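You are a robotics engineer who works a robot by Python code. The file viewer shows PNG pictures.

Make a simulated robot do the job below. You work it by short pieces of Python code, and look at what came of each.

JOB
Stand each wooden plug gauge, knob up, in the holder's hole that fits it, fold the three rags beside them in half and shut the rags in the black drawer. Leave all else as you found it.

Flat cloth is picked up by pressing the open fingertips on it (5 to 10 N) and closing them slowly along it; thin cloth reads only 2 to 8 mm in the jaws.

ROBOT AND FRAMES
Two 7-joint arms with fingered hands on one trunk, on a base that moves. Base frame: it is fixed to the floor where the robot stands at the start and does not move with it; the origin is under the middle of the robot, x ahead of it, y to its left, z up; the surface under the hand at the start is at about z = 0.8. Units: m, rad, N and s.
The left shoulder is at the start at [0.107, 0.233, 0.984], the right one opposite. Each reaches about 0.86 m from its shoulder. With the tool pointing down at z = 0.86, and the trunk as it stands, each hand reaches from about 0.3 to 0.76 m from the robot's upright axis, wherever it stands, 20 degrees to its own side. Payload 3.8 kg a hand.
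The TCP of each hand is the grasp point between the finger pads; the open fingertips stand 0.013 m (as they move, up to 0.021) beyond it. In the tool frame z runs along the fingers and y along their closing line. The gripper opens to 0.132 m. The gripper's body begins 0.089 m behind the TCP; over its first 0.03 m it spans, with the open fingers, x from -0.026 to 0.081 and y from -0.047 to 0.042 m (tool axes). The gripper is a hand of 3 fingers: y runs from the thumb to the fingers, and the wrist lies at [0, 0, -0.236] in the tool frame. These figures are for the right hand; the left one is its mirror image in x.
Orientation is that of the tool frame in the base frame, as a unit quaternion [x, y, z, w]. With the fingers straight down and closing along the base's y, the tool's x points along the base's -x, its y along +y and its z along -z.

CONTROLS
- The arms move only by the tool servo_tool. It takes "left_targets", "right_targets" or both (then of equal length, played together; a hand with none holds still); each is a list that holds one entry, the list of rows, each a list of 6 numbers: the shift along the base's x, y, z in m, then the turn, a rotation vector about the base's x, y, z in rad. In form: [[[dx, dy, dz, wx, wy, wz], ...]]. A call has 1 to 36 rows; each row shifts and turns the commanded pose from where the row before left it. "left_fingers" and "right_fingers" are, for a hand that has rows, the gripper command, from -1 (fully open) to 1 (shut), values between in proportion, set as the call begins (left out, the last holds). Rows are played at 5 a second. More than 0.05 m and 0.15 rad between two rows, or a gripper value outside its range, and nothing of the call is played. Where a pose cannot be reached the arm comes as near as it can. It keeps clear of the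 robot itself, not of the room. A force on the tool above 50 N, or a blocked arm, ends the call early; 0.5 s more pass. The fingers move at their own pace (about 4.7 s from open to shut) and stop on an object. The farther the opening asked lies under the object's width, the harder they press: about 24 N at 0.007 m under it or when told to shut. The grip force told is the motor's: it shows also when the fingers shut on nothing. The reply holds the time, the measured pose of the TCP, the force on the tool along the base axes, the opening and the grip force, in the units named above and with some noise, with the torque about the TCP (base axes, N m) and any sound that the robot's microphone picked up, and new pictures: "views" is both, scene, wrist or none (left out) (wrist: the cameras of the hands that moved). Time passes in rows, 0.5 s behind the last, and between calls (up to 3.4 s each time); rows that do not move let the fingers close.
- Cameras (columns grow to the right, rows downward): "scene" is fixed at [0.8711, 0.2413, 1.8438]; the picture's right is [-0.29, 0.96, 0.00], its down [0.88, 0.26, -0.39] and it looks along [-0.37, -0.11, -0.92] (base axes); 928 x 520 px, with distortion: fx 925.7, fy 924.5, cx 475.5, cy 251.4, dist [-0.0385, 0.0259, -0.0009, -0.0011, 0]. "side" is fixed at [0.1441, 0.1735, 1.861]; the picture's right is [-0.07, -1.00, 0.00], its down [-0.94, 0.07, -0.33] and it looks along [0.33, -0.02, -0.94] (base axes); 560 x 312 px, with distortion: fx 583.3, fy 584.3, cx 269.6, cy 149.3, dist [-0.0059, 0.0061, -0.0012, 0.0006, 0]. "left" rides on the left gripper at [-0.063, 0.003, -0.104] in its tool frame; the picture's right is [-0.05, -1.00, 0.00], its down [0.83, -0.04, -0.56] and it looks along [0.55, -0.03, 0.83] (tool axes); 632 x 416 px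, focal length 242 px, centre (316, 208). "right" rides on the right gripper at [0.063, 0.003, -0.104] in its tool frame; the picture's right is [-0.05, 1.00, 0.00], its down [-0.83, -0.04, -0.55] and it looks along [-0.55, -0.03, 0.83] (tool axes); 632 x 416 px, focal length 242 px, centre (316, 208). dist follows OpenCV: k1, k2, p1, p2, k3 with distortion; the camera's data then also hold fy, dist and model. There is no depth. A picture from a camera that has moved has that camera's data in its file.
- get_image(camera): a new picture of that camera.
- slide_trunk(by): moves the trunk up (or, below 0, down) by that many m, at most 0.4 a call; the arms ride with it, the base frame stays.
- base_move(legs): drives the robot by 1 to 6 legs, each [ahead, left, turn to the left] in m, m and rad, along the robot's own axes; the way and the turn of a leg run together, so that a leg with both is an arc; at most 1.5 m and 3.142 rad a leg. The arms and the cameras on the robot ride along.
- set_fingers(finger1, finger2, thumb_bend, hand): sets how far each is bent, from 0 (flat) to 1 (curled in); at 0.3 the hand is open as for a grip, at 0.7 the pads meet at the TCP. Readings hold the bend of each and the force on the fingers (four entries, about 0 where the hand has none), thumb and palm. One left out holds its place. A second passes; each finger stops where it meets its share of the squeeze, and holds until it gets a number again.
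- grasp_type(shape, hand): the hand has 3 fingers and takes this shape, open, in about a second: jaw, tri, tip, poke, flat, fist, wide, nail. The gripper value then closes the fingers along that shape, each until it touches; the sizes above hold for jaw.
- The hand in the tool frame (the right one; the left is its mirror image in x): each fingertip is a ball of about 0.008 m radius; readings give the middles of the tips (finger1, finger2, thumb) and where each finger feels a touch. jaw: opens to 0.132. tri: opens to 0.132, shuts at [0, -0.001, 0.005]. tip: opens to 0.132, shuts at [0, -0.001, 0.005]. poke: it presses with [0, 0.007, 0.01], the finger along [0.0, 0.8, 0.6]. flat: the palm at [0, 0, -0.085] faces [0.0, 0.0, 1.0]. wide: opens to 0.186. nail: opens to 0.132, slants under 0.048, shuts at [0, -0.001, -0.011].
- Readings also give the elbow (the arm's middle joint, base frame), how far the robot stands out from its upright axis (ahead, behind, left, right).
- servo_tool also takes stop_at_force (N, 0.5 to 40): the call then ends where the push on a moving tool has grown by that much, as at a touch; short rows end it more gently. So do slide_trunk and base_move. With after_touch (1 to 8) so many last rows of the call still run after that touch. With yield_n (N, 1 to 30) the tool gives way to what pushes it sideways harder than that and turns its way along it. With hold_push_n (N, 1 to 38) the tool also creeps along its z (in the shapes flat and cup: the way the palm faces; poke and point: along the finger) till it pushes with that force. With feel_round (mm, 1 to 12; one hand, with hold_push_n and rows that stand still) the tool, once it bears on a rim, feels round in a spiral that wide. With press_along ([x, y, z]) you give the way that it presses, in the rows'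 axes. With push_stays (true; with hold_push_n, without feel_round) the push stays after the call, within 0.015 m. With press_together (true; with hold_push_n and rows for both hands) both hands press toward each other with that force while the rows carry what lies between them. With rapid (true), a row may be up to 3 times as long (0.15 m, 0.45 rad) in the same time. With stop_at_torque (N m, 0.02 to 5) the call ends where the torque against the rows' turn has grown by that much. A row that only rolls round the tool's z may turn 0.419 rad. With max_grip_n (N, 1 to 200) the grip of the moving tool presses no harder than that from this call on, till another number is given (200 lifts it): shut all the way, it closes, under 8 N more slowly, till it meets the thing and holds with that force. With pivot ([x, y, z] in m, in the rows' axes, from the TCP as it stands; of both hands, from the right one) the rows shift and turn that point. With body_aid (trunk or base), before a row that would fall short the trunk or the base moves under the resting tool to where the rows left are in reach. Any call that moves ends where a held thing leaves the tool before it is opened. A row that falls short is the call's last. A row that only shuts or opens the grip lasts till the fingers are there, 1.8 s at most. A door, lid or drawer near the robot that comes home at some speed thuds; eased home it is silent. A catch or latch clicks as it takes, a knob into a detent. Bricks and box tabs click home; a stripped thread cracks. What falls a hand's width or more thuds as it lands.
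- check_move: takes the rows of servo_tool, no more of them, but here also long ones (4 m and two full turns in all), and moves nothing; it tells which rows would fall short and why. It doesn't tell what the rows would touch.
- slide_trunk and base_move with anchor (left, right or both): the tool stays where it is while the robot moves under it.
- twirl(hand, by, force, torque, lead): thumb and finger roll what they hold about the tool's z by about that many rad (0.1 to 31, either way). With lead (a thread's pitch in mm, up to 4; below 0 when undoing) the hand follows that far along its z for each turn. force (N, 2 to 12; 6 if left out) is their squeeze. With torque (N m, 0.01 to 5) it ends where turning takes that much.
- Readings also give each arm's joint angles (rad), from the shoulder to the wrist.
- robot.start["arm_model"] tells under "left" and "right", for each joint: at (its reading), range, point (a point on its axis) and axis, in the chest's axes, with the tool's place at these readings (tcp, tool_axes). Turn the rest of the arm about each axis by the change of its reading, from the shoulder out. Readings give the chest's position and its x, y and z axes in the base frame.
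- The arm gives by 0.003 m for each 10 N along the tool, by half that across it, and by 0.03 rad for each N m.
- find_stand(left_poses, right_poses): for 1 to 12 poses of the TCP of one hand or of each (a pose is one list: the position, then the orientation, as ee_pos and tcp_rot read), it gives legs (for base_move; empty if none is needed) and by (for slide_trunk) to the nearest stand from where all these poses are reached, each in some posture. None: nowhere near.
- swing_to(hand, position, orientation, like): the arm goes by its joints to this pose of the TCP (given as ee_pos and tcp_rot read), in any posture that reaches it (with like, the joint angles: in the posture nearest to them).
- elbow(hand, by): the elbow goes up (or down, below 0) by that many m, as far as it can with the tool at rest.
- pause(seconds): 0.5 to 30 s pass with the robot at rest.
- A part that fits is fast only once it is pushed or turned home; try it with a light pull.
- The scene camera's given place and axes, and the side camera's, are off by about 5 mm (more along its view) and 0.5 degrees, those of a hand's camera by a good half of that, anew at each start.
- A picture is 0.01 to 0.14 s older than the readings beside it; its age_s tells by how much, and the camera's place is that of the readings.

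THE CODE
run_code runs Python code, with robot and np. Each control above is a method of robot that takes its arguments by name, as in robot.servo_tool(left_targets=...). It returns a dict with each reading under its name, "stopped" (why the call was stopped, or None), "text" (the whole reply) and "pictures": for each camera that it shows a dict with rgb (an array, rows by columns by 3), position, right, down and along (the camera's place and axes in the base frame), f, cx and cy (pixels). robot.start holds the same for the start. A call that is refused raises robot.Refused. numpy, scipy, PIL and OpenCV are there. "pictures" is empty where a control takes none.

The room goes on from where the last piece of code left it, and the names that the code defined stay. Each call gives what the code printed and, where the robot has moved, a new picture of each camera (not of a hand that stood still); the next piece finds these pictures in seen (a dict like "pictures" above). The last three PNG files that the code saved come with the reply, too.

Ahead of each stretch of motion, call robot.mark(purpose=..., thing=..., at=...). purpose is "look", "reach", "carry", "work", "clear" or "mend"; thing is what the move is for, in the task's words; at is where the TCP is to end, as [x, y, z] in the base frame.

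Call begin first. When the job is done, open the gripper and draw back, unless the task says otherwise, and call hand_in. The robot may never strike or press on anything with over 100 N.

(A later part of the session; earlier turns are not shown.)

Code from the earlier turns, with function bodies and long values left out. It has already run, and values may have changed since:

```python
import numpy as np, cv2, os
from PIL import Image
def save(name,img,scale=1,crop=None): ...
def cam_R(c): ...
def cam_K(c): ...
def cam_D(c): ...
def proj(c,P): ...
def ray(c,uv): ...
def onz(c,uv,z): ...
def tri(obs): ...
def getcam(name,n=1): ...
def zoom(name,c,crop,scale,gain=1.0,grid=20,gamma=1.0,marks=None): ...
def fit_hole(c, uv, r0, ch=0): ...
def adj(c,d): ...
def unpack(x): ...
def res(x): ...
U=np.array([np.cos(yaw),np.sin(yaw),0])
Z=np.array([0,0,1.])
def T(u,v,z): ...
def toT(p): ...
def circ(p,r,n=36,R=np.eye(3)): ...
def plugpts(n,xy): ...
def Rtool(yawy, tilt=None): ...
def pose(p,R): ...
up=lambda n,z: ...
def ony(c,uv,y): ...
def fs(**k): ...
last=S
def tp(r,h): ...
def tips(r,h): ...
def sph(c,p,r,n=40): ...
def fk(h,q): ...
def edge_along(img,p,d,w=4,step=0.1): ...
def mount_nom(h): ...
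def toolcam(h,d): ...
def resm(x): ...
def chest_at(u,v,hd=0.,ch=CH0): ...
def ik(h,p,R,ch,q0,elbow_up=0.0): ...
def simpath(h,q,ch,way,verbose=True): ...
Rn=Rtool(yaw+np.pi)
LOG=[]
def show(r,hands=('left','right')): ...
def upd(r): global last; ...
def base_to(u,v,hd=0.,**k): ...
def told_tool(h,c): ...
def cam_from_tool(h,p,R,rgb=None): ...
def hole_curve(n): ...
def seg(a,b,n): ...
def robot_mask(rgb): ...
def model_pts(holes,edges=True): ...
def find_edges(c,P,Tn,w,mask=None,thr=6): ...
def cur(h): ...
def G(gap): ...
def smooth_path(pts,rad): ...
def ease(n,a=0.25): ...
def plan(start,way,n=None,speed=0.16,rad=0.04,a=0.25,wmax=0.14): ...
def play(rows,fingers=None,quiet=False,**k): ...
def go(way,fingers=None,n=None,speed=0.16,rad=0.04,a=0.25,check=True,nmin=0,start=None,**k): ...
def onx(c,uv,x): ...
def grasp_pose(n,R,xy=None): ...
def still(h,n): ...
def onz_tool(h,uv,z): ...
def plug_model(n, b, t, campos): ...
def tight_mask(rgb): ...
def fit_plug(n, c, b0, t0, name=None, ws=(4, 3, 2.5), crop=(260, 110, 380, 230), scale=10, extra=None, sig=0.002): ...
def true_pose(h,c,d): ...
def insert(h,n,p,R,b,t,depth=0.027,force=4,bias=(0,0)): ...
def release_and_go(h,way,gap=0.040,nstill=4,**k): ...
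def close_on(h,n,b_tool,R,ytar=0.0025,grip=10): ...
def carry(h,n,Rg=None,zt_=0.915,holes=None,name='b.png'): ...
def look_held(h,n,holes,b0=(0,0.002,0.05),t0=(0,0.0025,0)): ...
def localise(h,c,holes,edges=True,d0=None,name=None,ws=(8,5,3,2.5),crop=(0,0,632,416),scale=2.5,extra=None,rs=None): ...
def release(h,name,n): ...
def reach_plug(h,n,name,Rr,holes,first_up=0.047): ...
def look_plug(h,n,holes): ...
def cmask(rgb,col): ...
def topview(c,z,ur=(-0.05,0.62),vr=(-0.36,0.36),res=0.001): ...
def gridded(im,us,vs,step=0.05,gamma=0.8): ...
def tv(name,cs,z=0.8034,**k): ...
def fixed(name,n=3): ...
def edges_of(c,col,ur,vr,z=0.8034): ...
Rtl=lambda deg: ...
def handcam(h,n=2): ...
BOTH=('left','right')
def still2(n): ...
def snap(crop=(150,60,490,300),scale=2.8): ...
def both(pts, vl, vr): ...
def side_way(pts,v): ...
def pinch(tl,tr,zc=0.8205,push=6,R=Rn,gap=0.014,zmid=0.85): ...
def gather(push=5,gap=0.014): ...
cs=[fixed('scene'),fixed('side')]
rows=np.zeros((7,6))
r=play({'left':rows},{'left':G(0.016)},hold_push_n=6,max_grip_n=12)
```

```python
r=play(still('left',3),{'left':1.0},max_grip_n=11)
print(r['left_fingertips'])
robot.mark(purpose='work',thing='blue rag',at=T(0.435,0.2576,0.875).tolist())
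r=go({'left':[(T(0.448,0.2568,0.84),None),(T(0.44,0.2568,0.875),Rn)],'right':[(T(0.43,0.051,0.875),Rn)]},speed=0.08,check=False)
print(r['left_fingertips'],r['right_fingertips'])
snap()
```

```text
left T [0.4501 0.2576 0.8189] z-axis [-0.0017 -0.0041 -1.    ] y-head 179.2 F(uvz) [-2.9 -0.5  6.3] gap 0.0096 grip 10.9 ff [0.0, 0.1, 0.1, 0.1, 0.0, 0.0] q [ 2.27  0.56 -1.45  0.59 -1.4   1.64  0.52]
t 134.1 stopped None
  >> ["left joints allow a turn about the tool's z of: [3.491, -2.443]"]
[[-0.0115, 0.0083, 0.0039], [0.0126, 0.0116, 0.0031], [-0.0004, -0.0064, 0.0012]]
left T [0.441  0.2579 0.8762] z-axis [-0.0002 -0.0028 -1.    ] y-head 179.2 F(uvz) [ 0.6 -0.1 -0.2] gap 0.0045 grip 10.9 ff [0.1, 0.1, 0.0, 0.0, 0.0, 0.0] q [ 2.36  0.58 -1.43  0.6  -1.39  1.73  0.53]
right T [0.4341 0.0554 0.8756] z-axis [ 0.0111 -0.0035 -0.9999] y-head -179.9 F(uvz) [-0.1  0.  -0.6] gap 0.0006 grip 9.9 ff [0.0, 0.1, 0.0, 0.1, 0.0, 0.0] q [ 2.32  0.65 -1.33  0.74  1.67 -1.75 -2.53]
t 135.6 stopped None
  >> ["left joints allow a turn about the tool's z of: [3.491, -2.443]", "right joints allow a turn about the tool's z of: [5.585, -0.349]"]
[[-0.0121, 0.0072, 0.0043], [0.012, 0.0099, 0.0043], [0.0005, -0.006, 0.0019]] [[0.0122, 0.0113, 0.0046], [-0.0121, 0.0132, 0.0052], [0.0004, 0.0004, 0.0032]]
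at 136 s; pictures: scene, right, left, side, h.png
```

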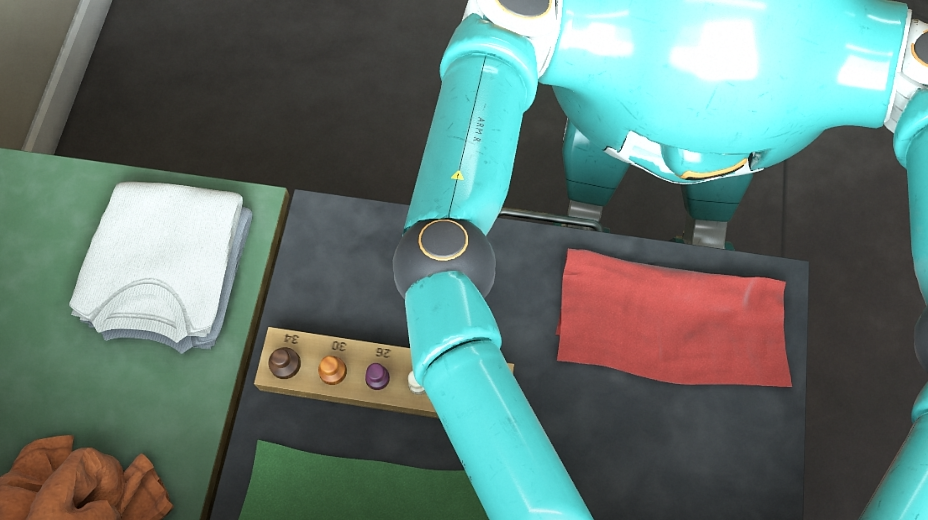

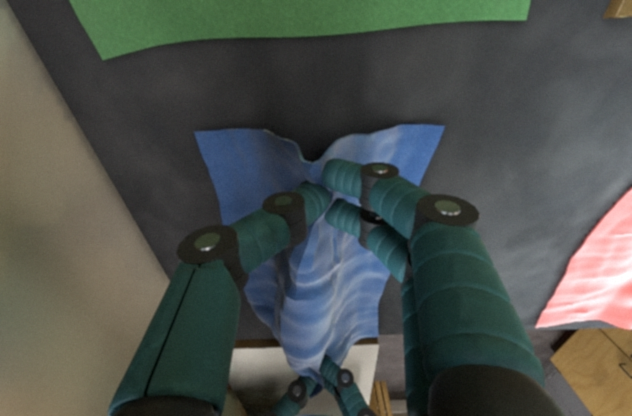

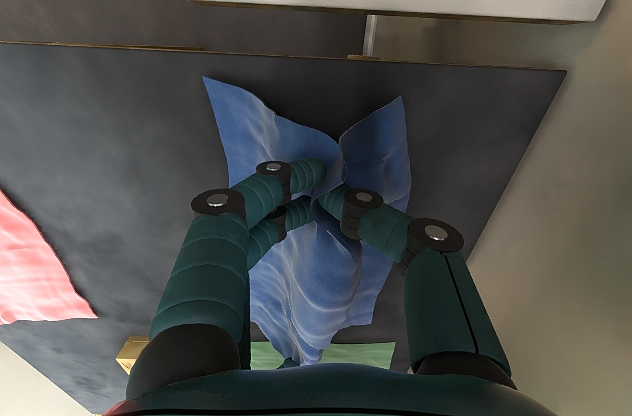

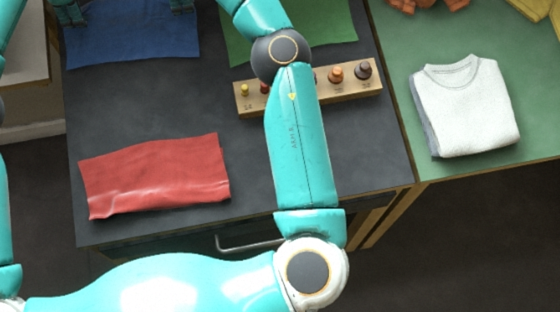

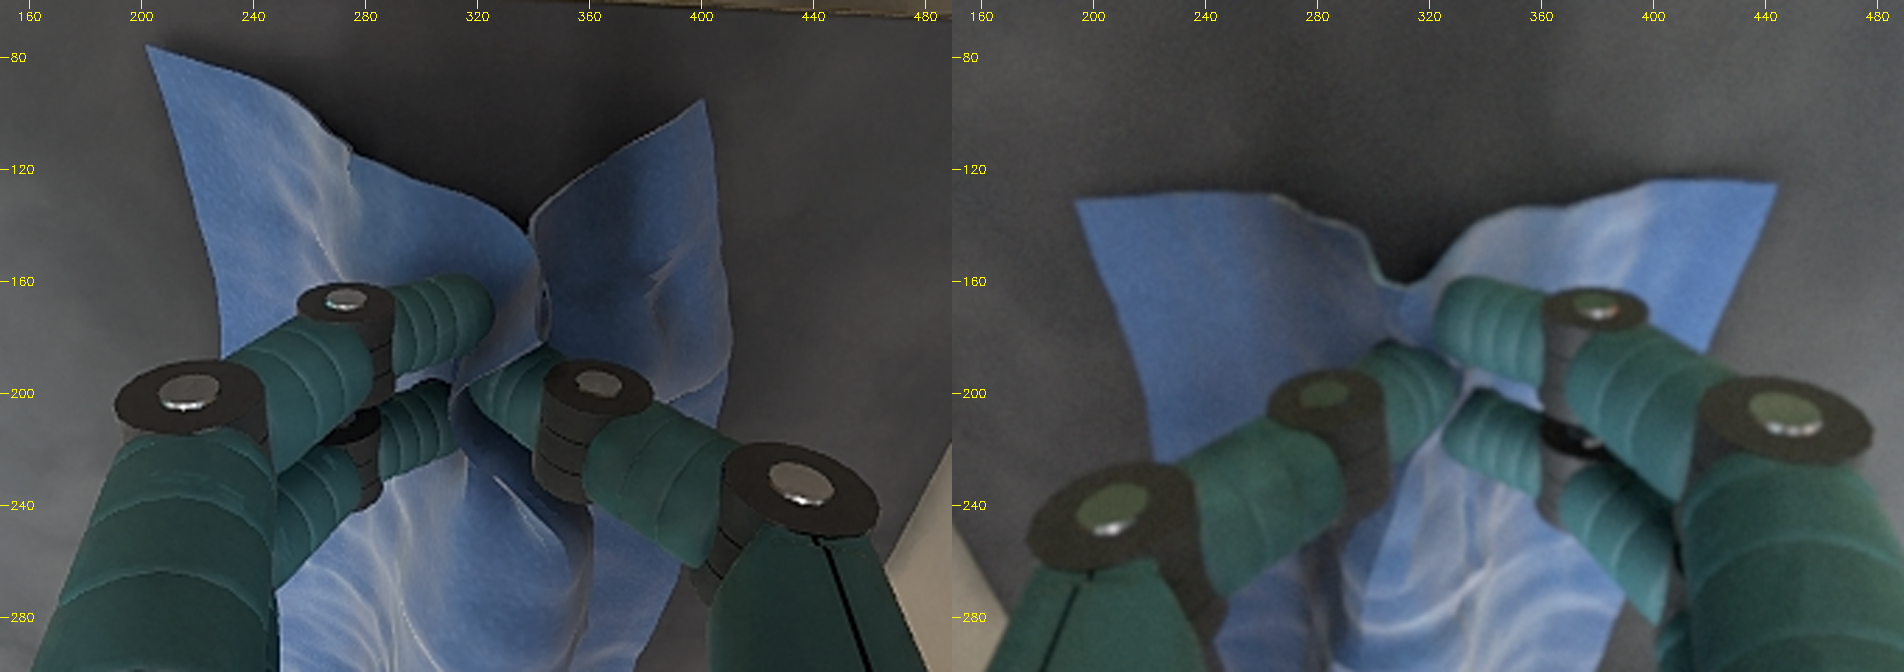

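```python
robot.mark(purpose='work',thing='blue rag',at=T(0.41,0.257,0.962).tolist())
r=go(both([(0.43,0.92,None),(0.412,0.962,8)],0.258,0.050),speed=0.09,check=False)
print(r['left_fingertips'],r['right_fingertips'])
snap((100,20,530,330),2.2)
```

```text
left T [0.4123 0.2591 0.9672] z-axis [ 0.1402  0.0027 -0.9901] y-head 179.2 F(uvz) [-0.2 -0.5  0. ] gap 0.0042 grip 10.5 ff [0.0, 0.0, 0.0, 0.0, 0.0, 0.0] q [ 2.49  0.77 -1.4   0.96 -1.4   1.75  0.74]
right T [0.4144 0.0543 0.963 ] z-axis [ 0.1543  0.0058 -0.988 ] y-head -179.9 F(uvz) [-0.2  0.  -0.6] gap 0.0006 grip 10.7 ff [0.0, 0.0, 0.0, 0.1, 0.0, 0.1] q [ 2.44  0.79 -1.3   1.    1.67 -1.77 -2.39]
t 137.8 stopped None
  >> ["left joints allow a turn about the tool's z of: [3.665, -2.269]", "right joints allow a turn about the tool's z of: [5.411, -0.524]"]
[[-0.0115, 0.0069, 0.0039], [0.012, 0.0099, 0.0043], [0.0005, -0.006, 0.0019]] [[0.0122, 0.0113, 0.0046], [-0.0121, 0.0132, 0.0052], [0.0004, 0.0004, 0.0032]]
at 139 s; pictures: scene, right, left, side, h.png
```

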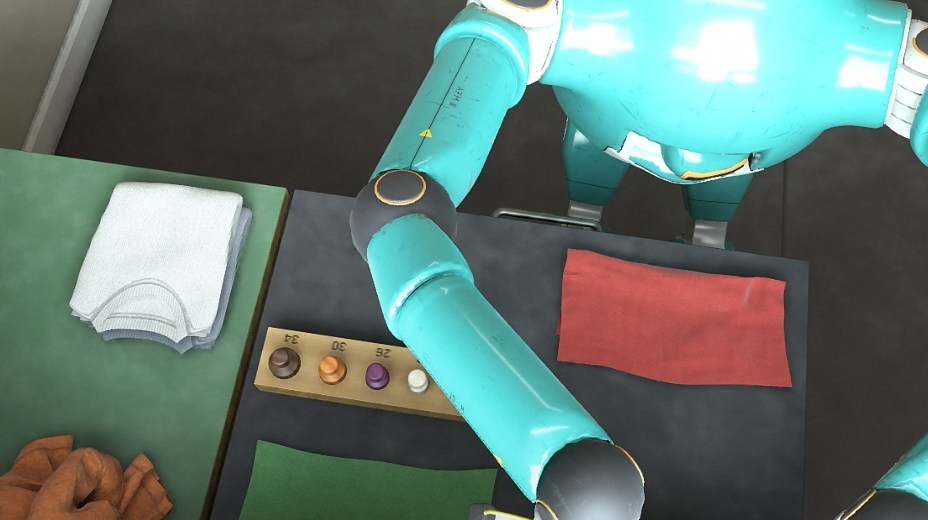

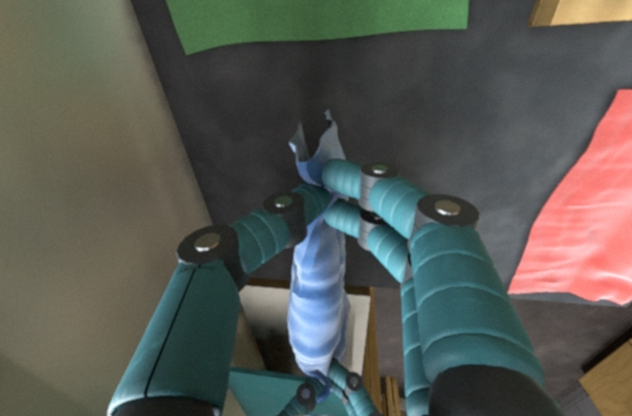

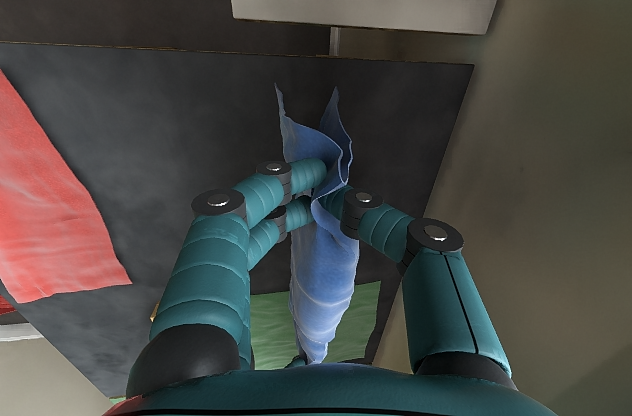

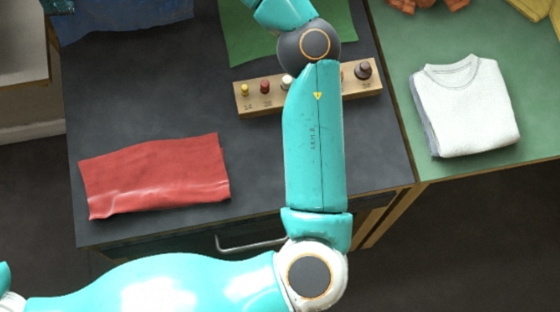

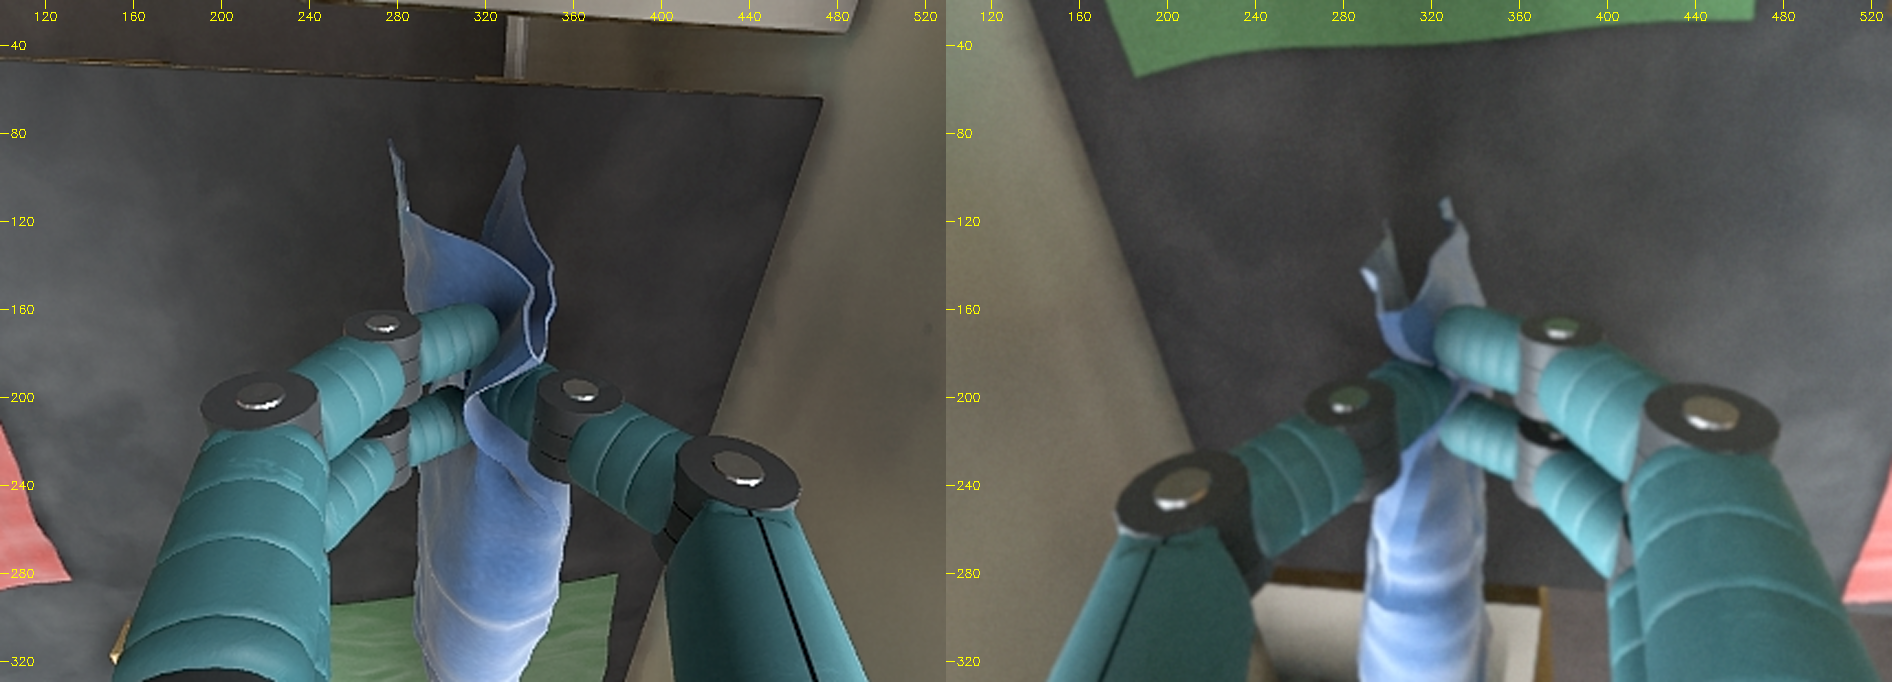

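```python
robot.mark(purpose='work',thing='blue rag',at=T(0.215,0.258,0.827).tolist())
r=go(both([(0.408,0.938,None),(0.335,0.91,8),(0.265,0.866,None),(0.215,0.827,20)],0.259,0.050),speed=0.09,check=True)
print(r['left_fingertips'],r['right_fingertips'])
snap((100,20,530,330),2.2)
cs=[fixed('scene'),fixed('side')]
tv('tv.png',cs,ur=(0.0,0.5),vr=(-0.1,0.34),res=0.0006)
```

```text
check: every row is in reach
left fingertips at the last pose, as now bent (base frame): [[0.567, 0.489, 0.826], [0.567, 0.465, 0.825], [0.579, 0.479, 0.832]]
right fingertips at the last pose, as now bent (base frame): [[0.596, 0.261, 0.819], [0.592, 0.285, 0.818], [0.605, 0.274, 0.825]]
left T [0.2151 0.2598 0.8316] z-axis [ 0.3403 -0.0037 -0.9403] y-head 179.6 F(uvz) [ 0.1 -0.2  0.1] gap 0.0038 grip 11.5 ff [0.1, 0.0, 0.0, 0.0, 0.0, 0.0] q [ 2.32  1.15 -1.41  2.28 -1.65  1.48  1.65]
right T [0.2181 0.0544 0.8275] z-axis [ 0.3511 -0.0029 -0.9363] y-head -179.9 F(uvz) [ 0.6  0.4 -0.3] gap 0.0006 grip 10.3 ff [0.1, 0.1, 0.0, 0.0, 0.0, 0.0] q [ 2.23  1.15 -1.32  2.29  1.45 -1.54 -1.49]
t 142.5 stopped None
  >> ["left joints allow a turn about the tool's z of: [4.538, -1.222]", "right joints allow a turn about the tool's z of: [4.538, -1.396]"]
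[[-0.0115, 0.0069, 0.0039], [0.012, 0.0099, 0.0043], [0.0005, -0.006, 0.0019]] [[0.0122, 0.0113, 0.0046], [-0.0121, 0.0132, 0.0052], [0.0004, 0.0004, 0.0032]]
at 143 s; pictures: scene, right, left, side, h.png, tv.png
```

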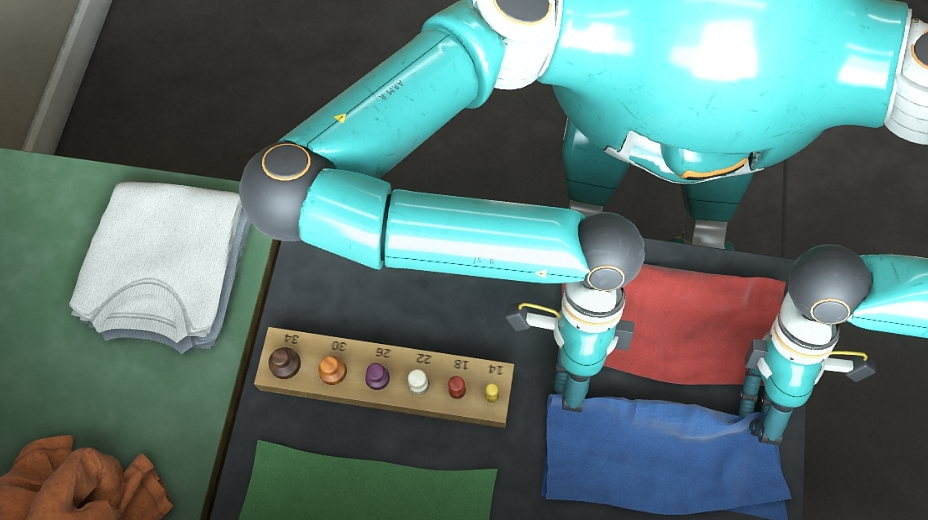

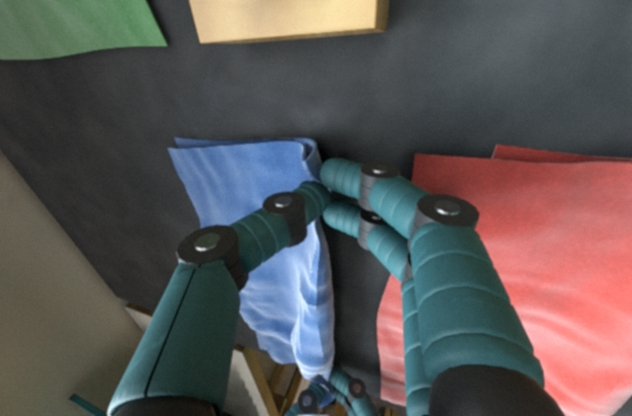

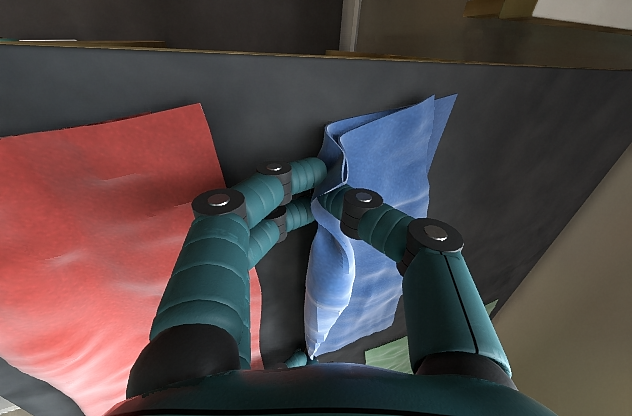

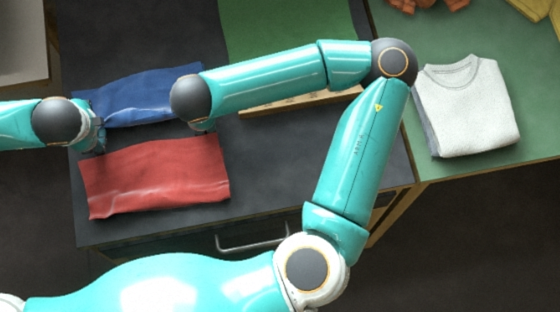

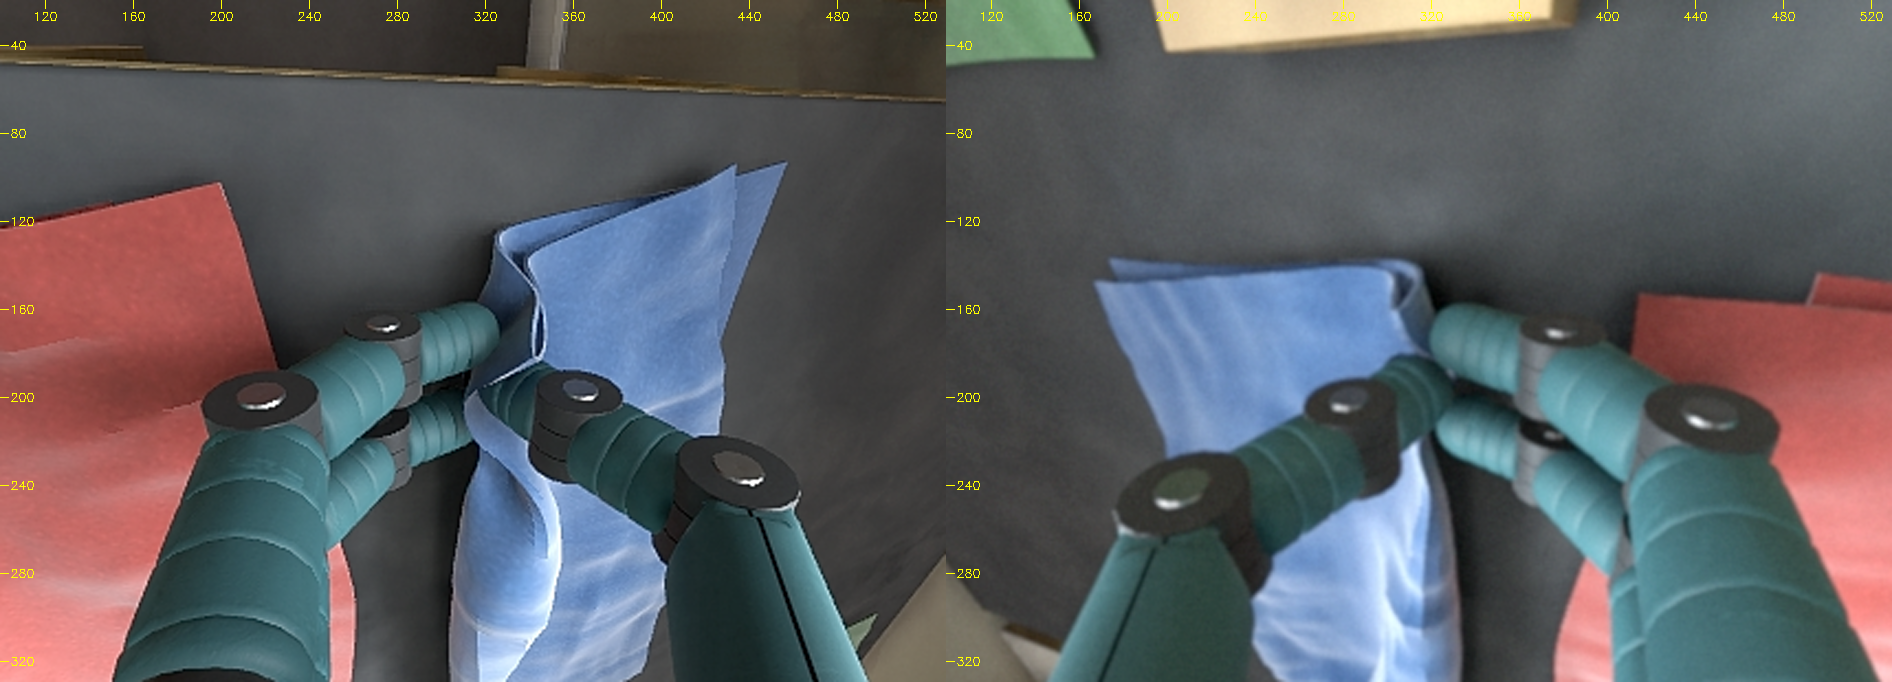

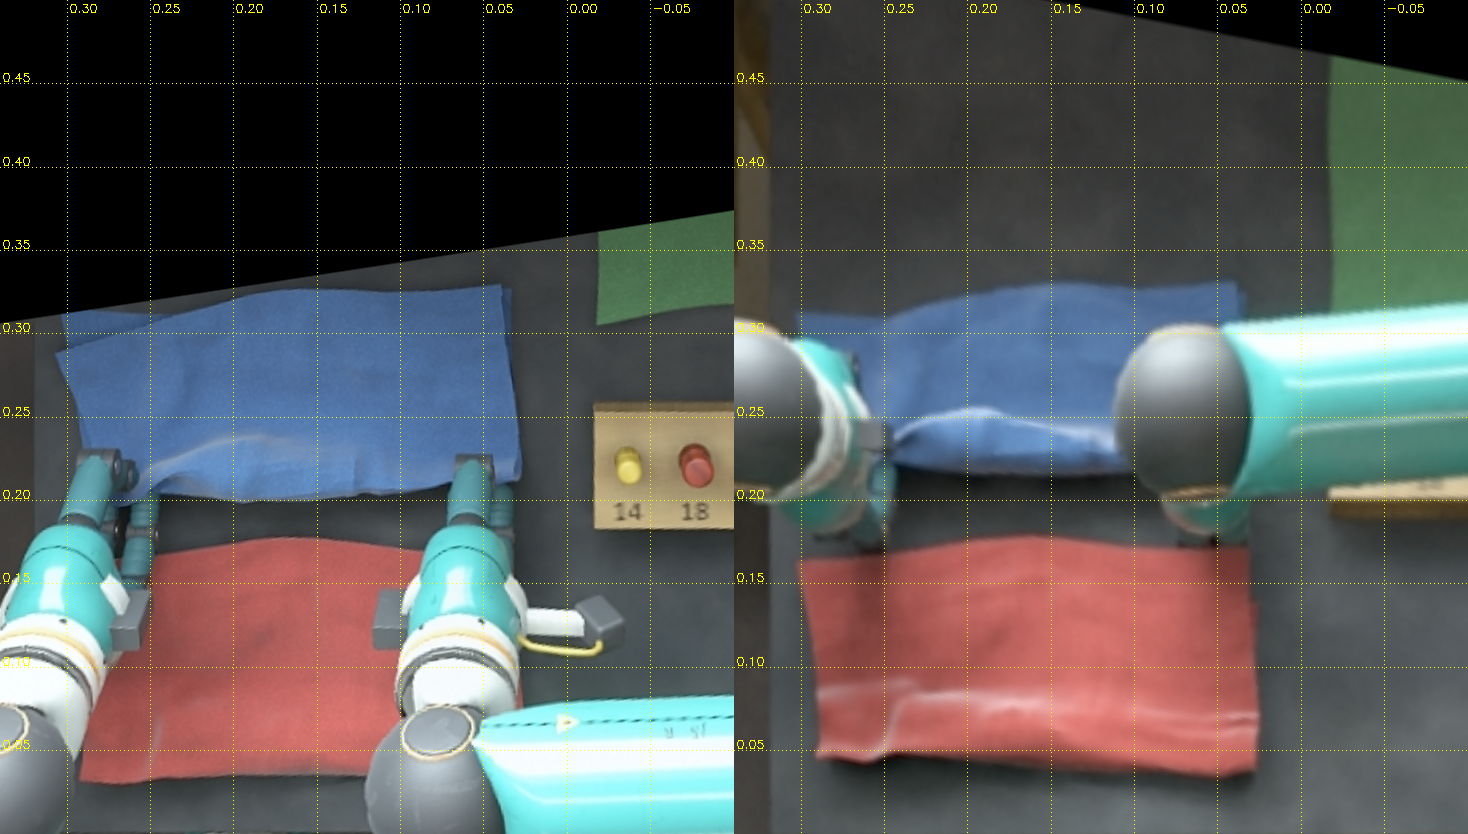

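```python
robot.mark(purpose='clear',thing='blue rag',at=T(0.2,0.259,0.93).tolist())
rows={h:np.zeros((5,6)) for h in BOTH}
for h in BOTH: rows[h][1:,:3]=(-U*0.012+Z*0.006)/4
r=play(rows,{h:G(0.05) for h in BOTH},quiet=True)
r=go(both([(0.195,0.87,None),(0.23,0.94,12)],0.259,0.050),speed=0.12,check=False)
cs=[fixed('scene'),fixed('side')]
tv('tv.png',cs,ur=(0.0,0.5),vr=(-0.1,0.34),res=0.0006)
seenb=set()
for r_ in LOG:
    if 'robot x, y, heading' in r_:
        x,y,h=r_['robot x, y, heading']; k=tuple(np.round(toT([x,y,0])[:2],2))
        if k not in seenb: seenb.add(k); print(k,r_['time_s'],r_['stands out'])
print(min(r_['stands out'][0] for r_ in LOG if 'stands out' in r_), robot.start.get('stands out'))
```

```text
>> ["left joints allow a turn about the tool's z of: [4.712, -1.222]", "right joints allow a turn about the tool's z of: [4.363, -1.396]"]
left T [0.23   0.2598 0.9447] z-axis [ 0.2082 -0.006  -0.9781] y-head 179.5 F(uvz) [-0.1 -0.3  0. ] gap 0.0499 grip 0.0 ff [0.0, 0.0, 0.0, 0.1, 0.0, 0.0] q [ 2.5   1.14 -1.3   1.96 -1.29  1.67  1.38]
right T [0.233  0.0541 0.9413] z-axis [ 0.22    0.0055 -0.9755] y-head 180.0 F(uvz) [ 0.2  0.4 -0.1] gap 0.0493 grip 0.0 ff [0.1, 0.0, 0.0, 0.1, 0.1, 0.1] q [ 2.42  1.15 -1.22  1.98  1.81 -1.71 -1.74]
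t 146.2 stopped None
  >> ["left joints allow a turn about the tool's z of: [4.363, -1.571]", "right joints allow a turn about the tool's z of: [4.887, -1.222]"]
(np.float64(-0.28), np.float64(-0.08)) 1.7 [0.54, 0.29, 0.61, 0.39]
(np.float64(-0.34), np.float64(0.17)) 78.7 [0.56, 0.29, 0.44, 0.44]
(np.float64(-0.25), np.float64(0.16)) 109.4 [0.76, 0.29, 0.3, 0.32]
0.45 [0.54, 0.29, 0.61, 0.39]
at 146 s; pictures: scene, right, left, side, tv.png
```

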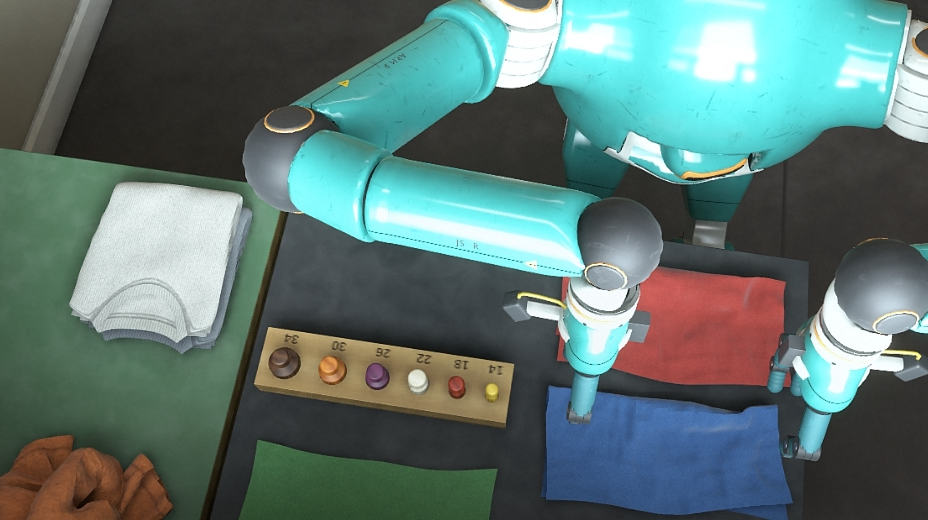

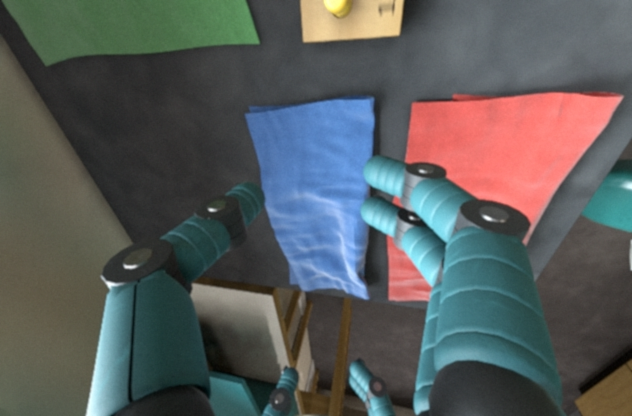

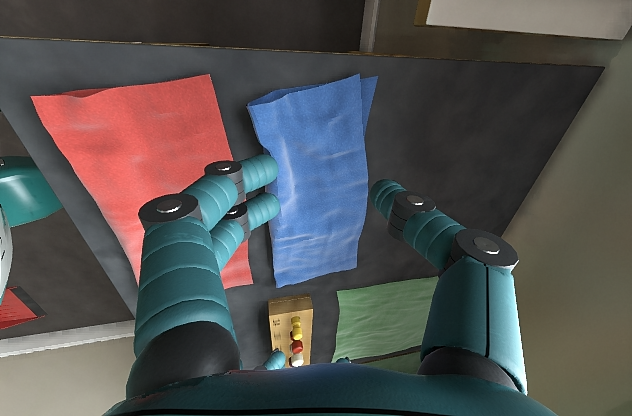

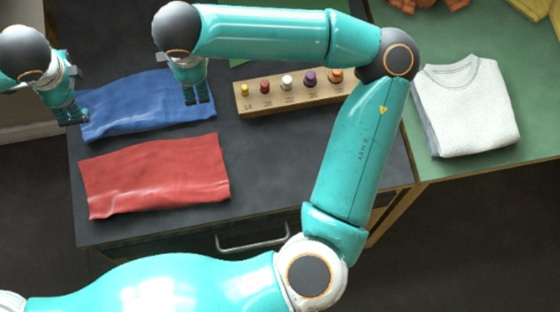

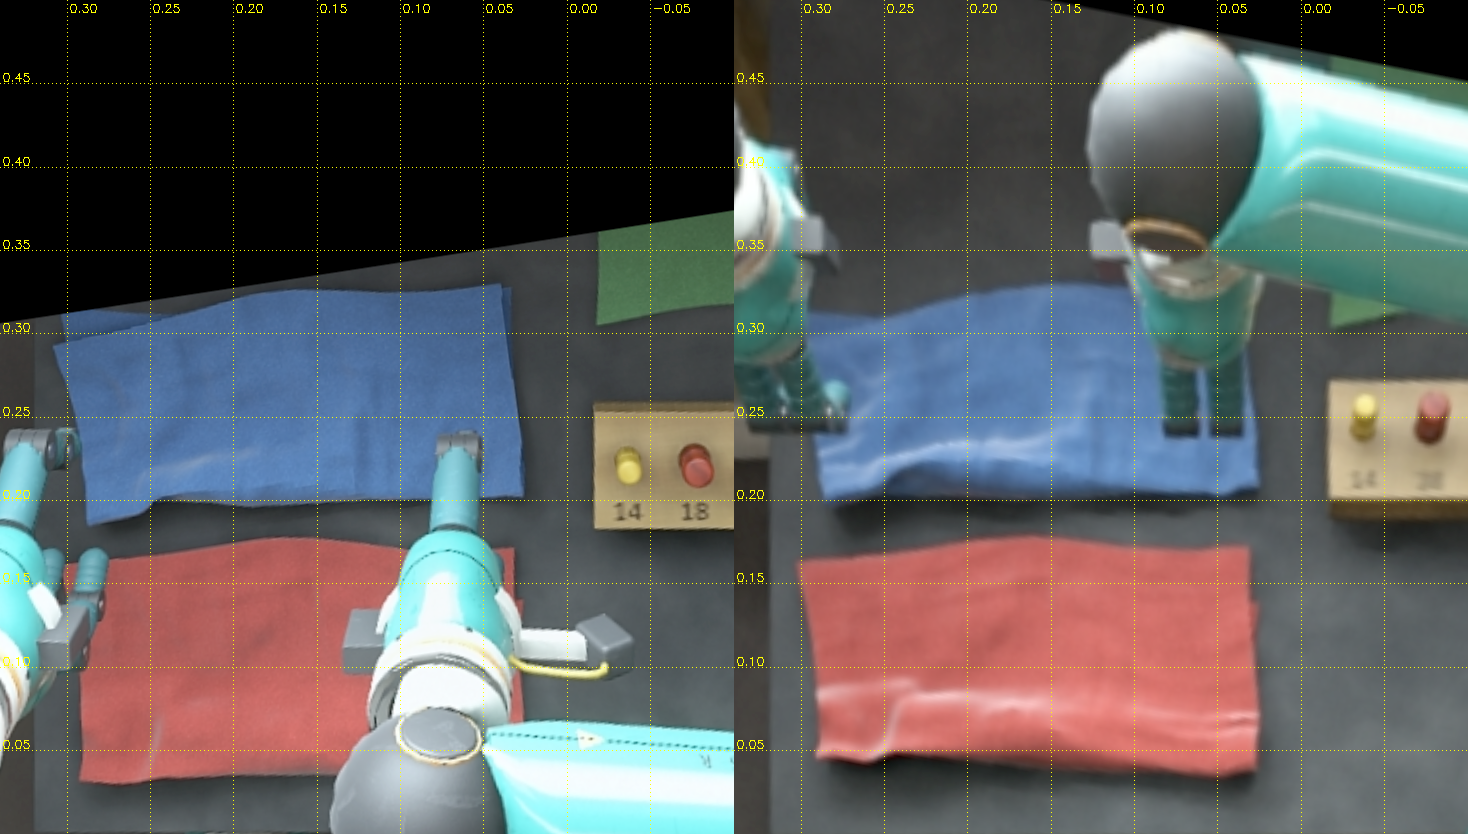

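```python
ims=[]
for r_ in LOG:
    if r_.get('pictures') and 'scene' in r_['pictures'] and 'robot x, y, heading' in r_:
        x,y,h=r_['robot x, y, heading']; print(r_['time_s'],toT([x,y,0])[:2]); ims.append(r_['pictures']['scene']['rgb'])
ims=[robot.start['pictures']['scene']['rgb']]+ims[-2:]
out=[]
for a in ims:
    zoom('tmp_.png',a,(200,0,860,280),1.6,gamma=0.7,grid=40); out.append(np.array(Image.open('tmp_.png')))
os.remove('tmp_.png'); Image.fromarray(np.vstack(out)).save('legs.png')
```

```text
1.7 [-0.2842 -0.0794]
78.7 [-0.3403  0.171 ]
109.4 [-0.2499  0.1608]
at 146 s; pictures: legs.png
```

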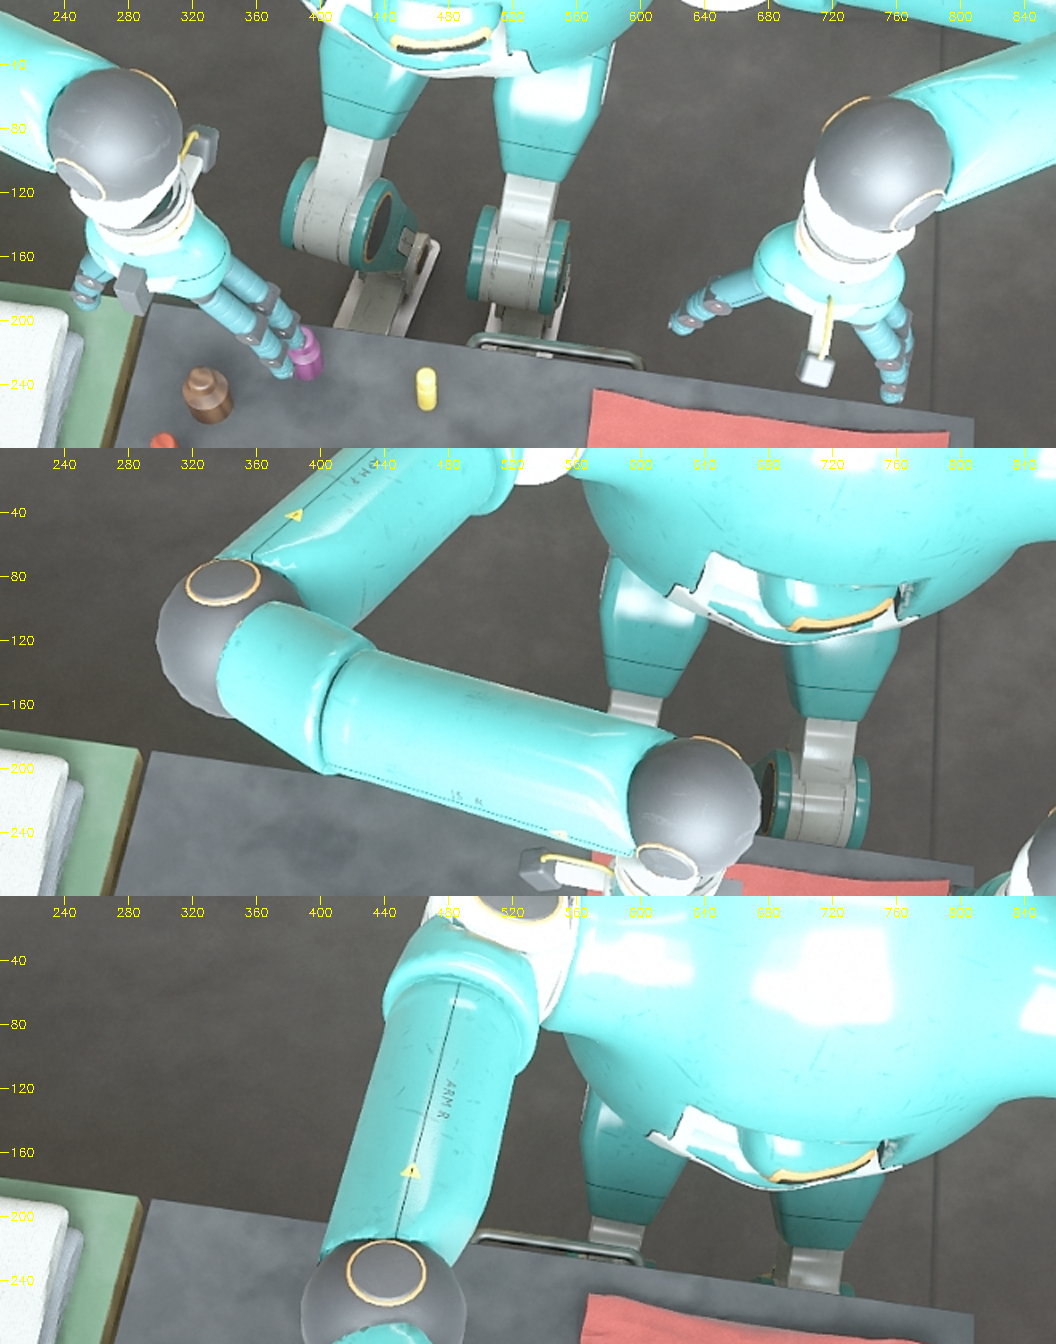

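```python
robot.mark(purpose='reach',thing='green rag',at=T(0.432,-0.05,0.88).tolist())
r=base_to(-0.25,-0.153); print(r['stopped'])
print([toT(cur(h)[0]) for h in BOTH])
if not r['stopped']:
    r=go({'left':[(T(0.37,-0.05,0.93),None),(T(0.432,-0.05,0.875),Rn)],'right':[(T(0.38,-0.26,0.93),None),(T(0.443,-0.26,0.875),Rn)]},fingers={h:G(0.066) for h in BOTH},speed=0.15)
    cs=[handcam('left'),handcam('right')]
    tv('tv.png',cs,ur=(0.26,0.62),vr=(-0.34,0.04),res=0.0005)
```

```text
base [-0.2487 -0.1409] -0.753689576482451
None
[array([ 0.2292, -0.0493,  0.9401]), array([ 0.2261, -0.2587,  0.9393])]
check: every row is in reach
left fingertips at the last pose, as now bent (base frame): [[0.795, 0.207, 0.875], [0.798, 0.183, 0.875], [0.863, 0.203, 0.876]]
right fingertips at the last pose, as now bent (base frame): [[0.839, -0.021, 0.871], [0.835, 0.003, 0.871], [0.903, 0.0, 0.873]]
left T [ 0.4318 -0.0499  0.8798] z-axis [-0.0061 -0.0052 -1.    ] y-head 178.9 F(uvz) [-0.1 -0.3 -0.2] gap 0.065 grip 0.0 ff [0.0, 0.1, 0.0, 0.0, 0.1, 0.0] q [ 2.35  0.64 -1.4   0.7  -1.4   1.74  0.58]
right T [ 0.4454 -0.2565  0.8752] z-axis [ 0.0113 -0.0007 -0.9999] y-head -179.9 F(uvz) [-0.3  0.1 -0.6] gap 0.0653 grip 0.0 ff [0.0, 0.0, 0.0, 0.0, 0.1, 0.0] q [ 2.34  0.56 -1.34  0.54  1.65 -1.75 -2.65]
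t 151.9 stopped None
  >> ["left joints allow a turn about the tool's z of: [3.491, -2.443]", "right joints allow a turn about the tool's z of: [5.585, -0.349]"]
at 152 s; pictures: scene, right, left, side, tv.png
```

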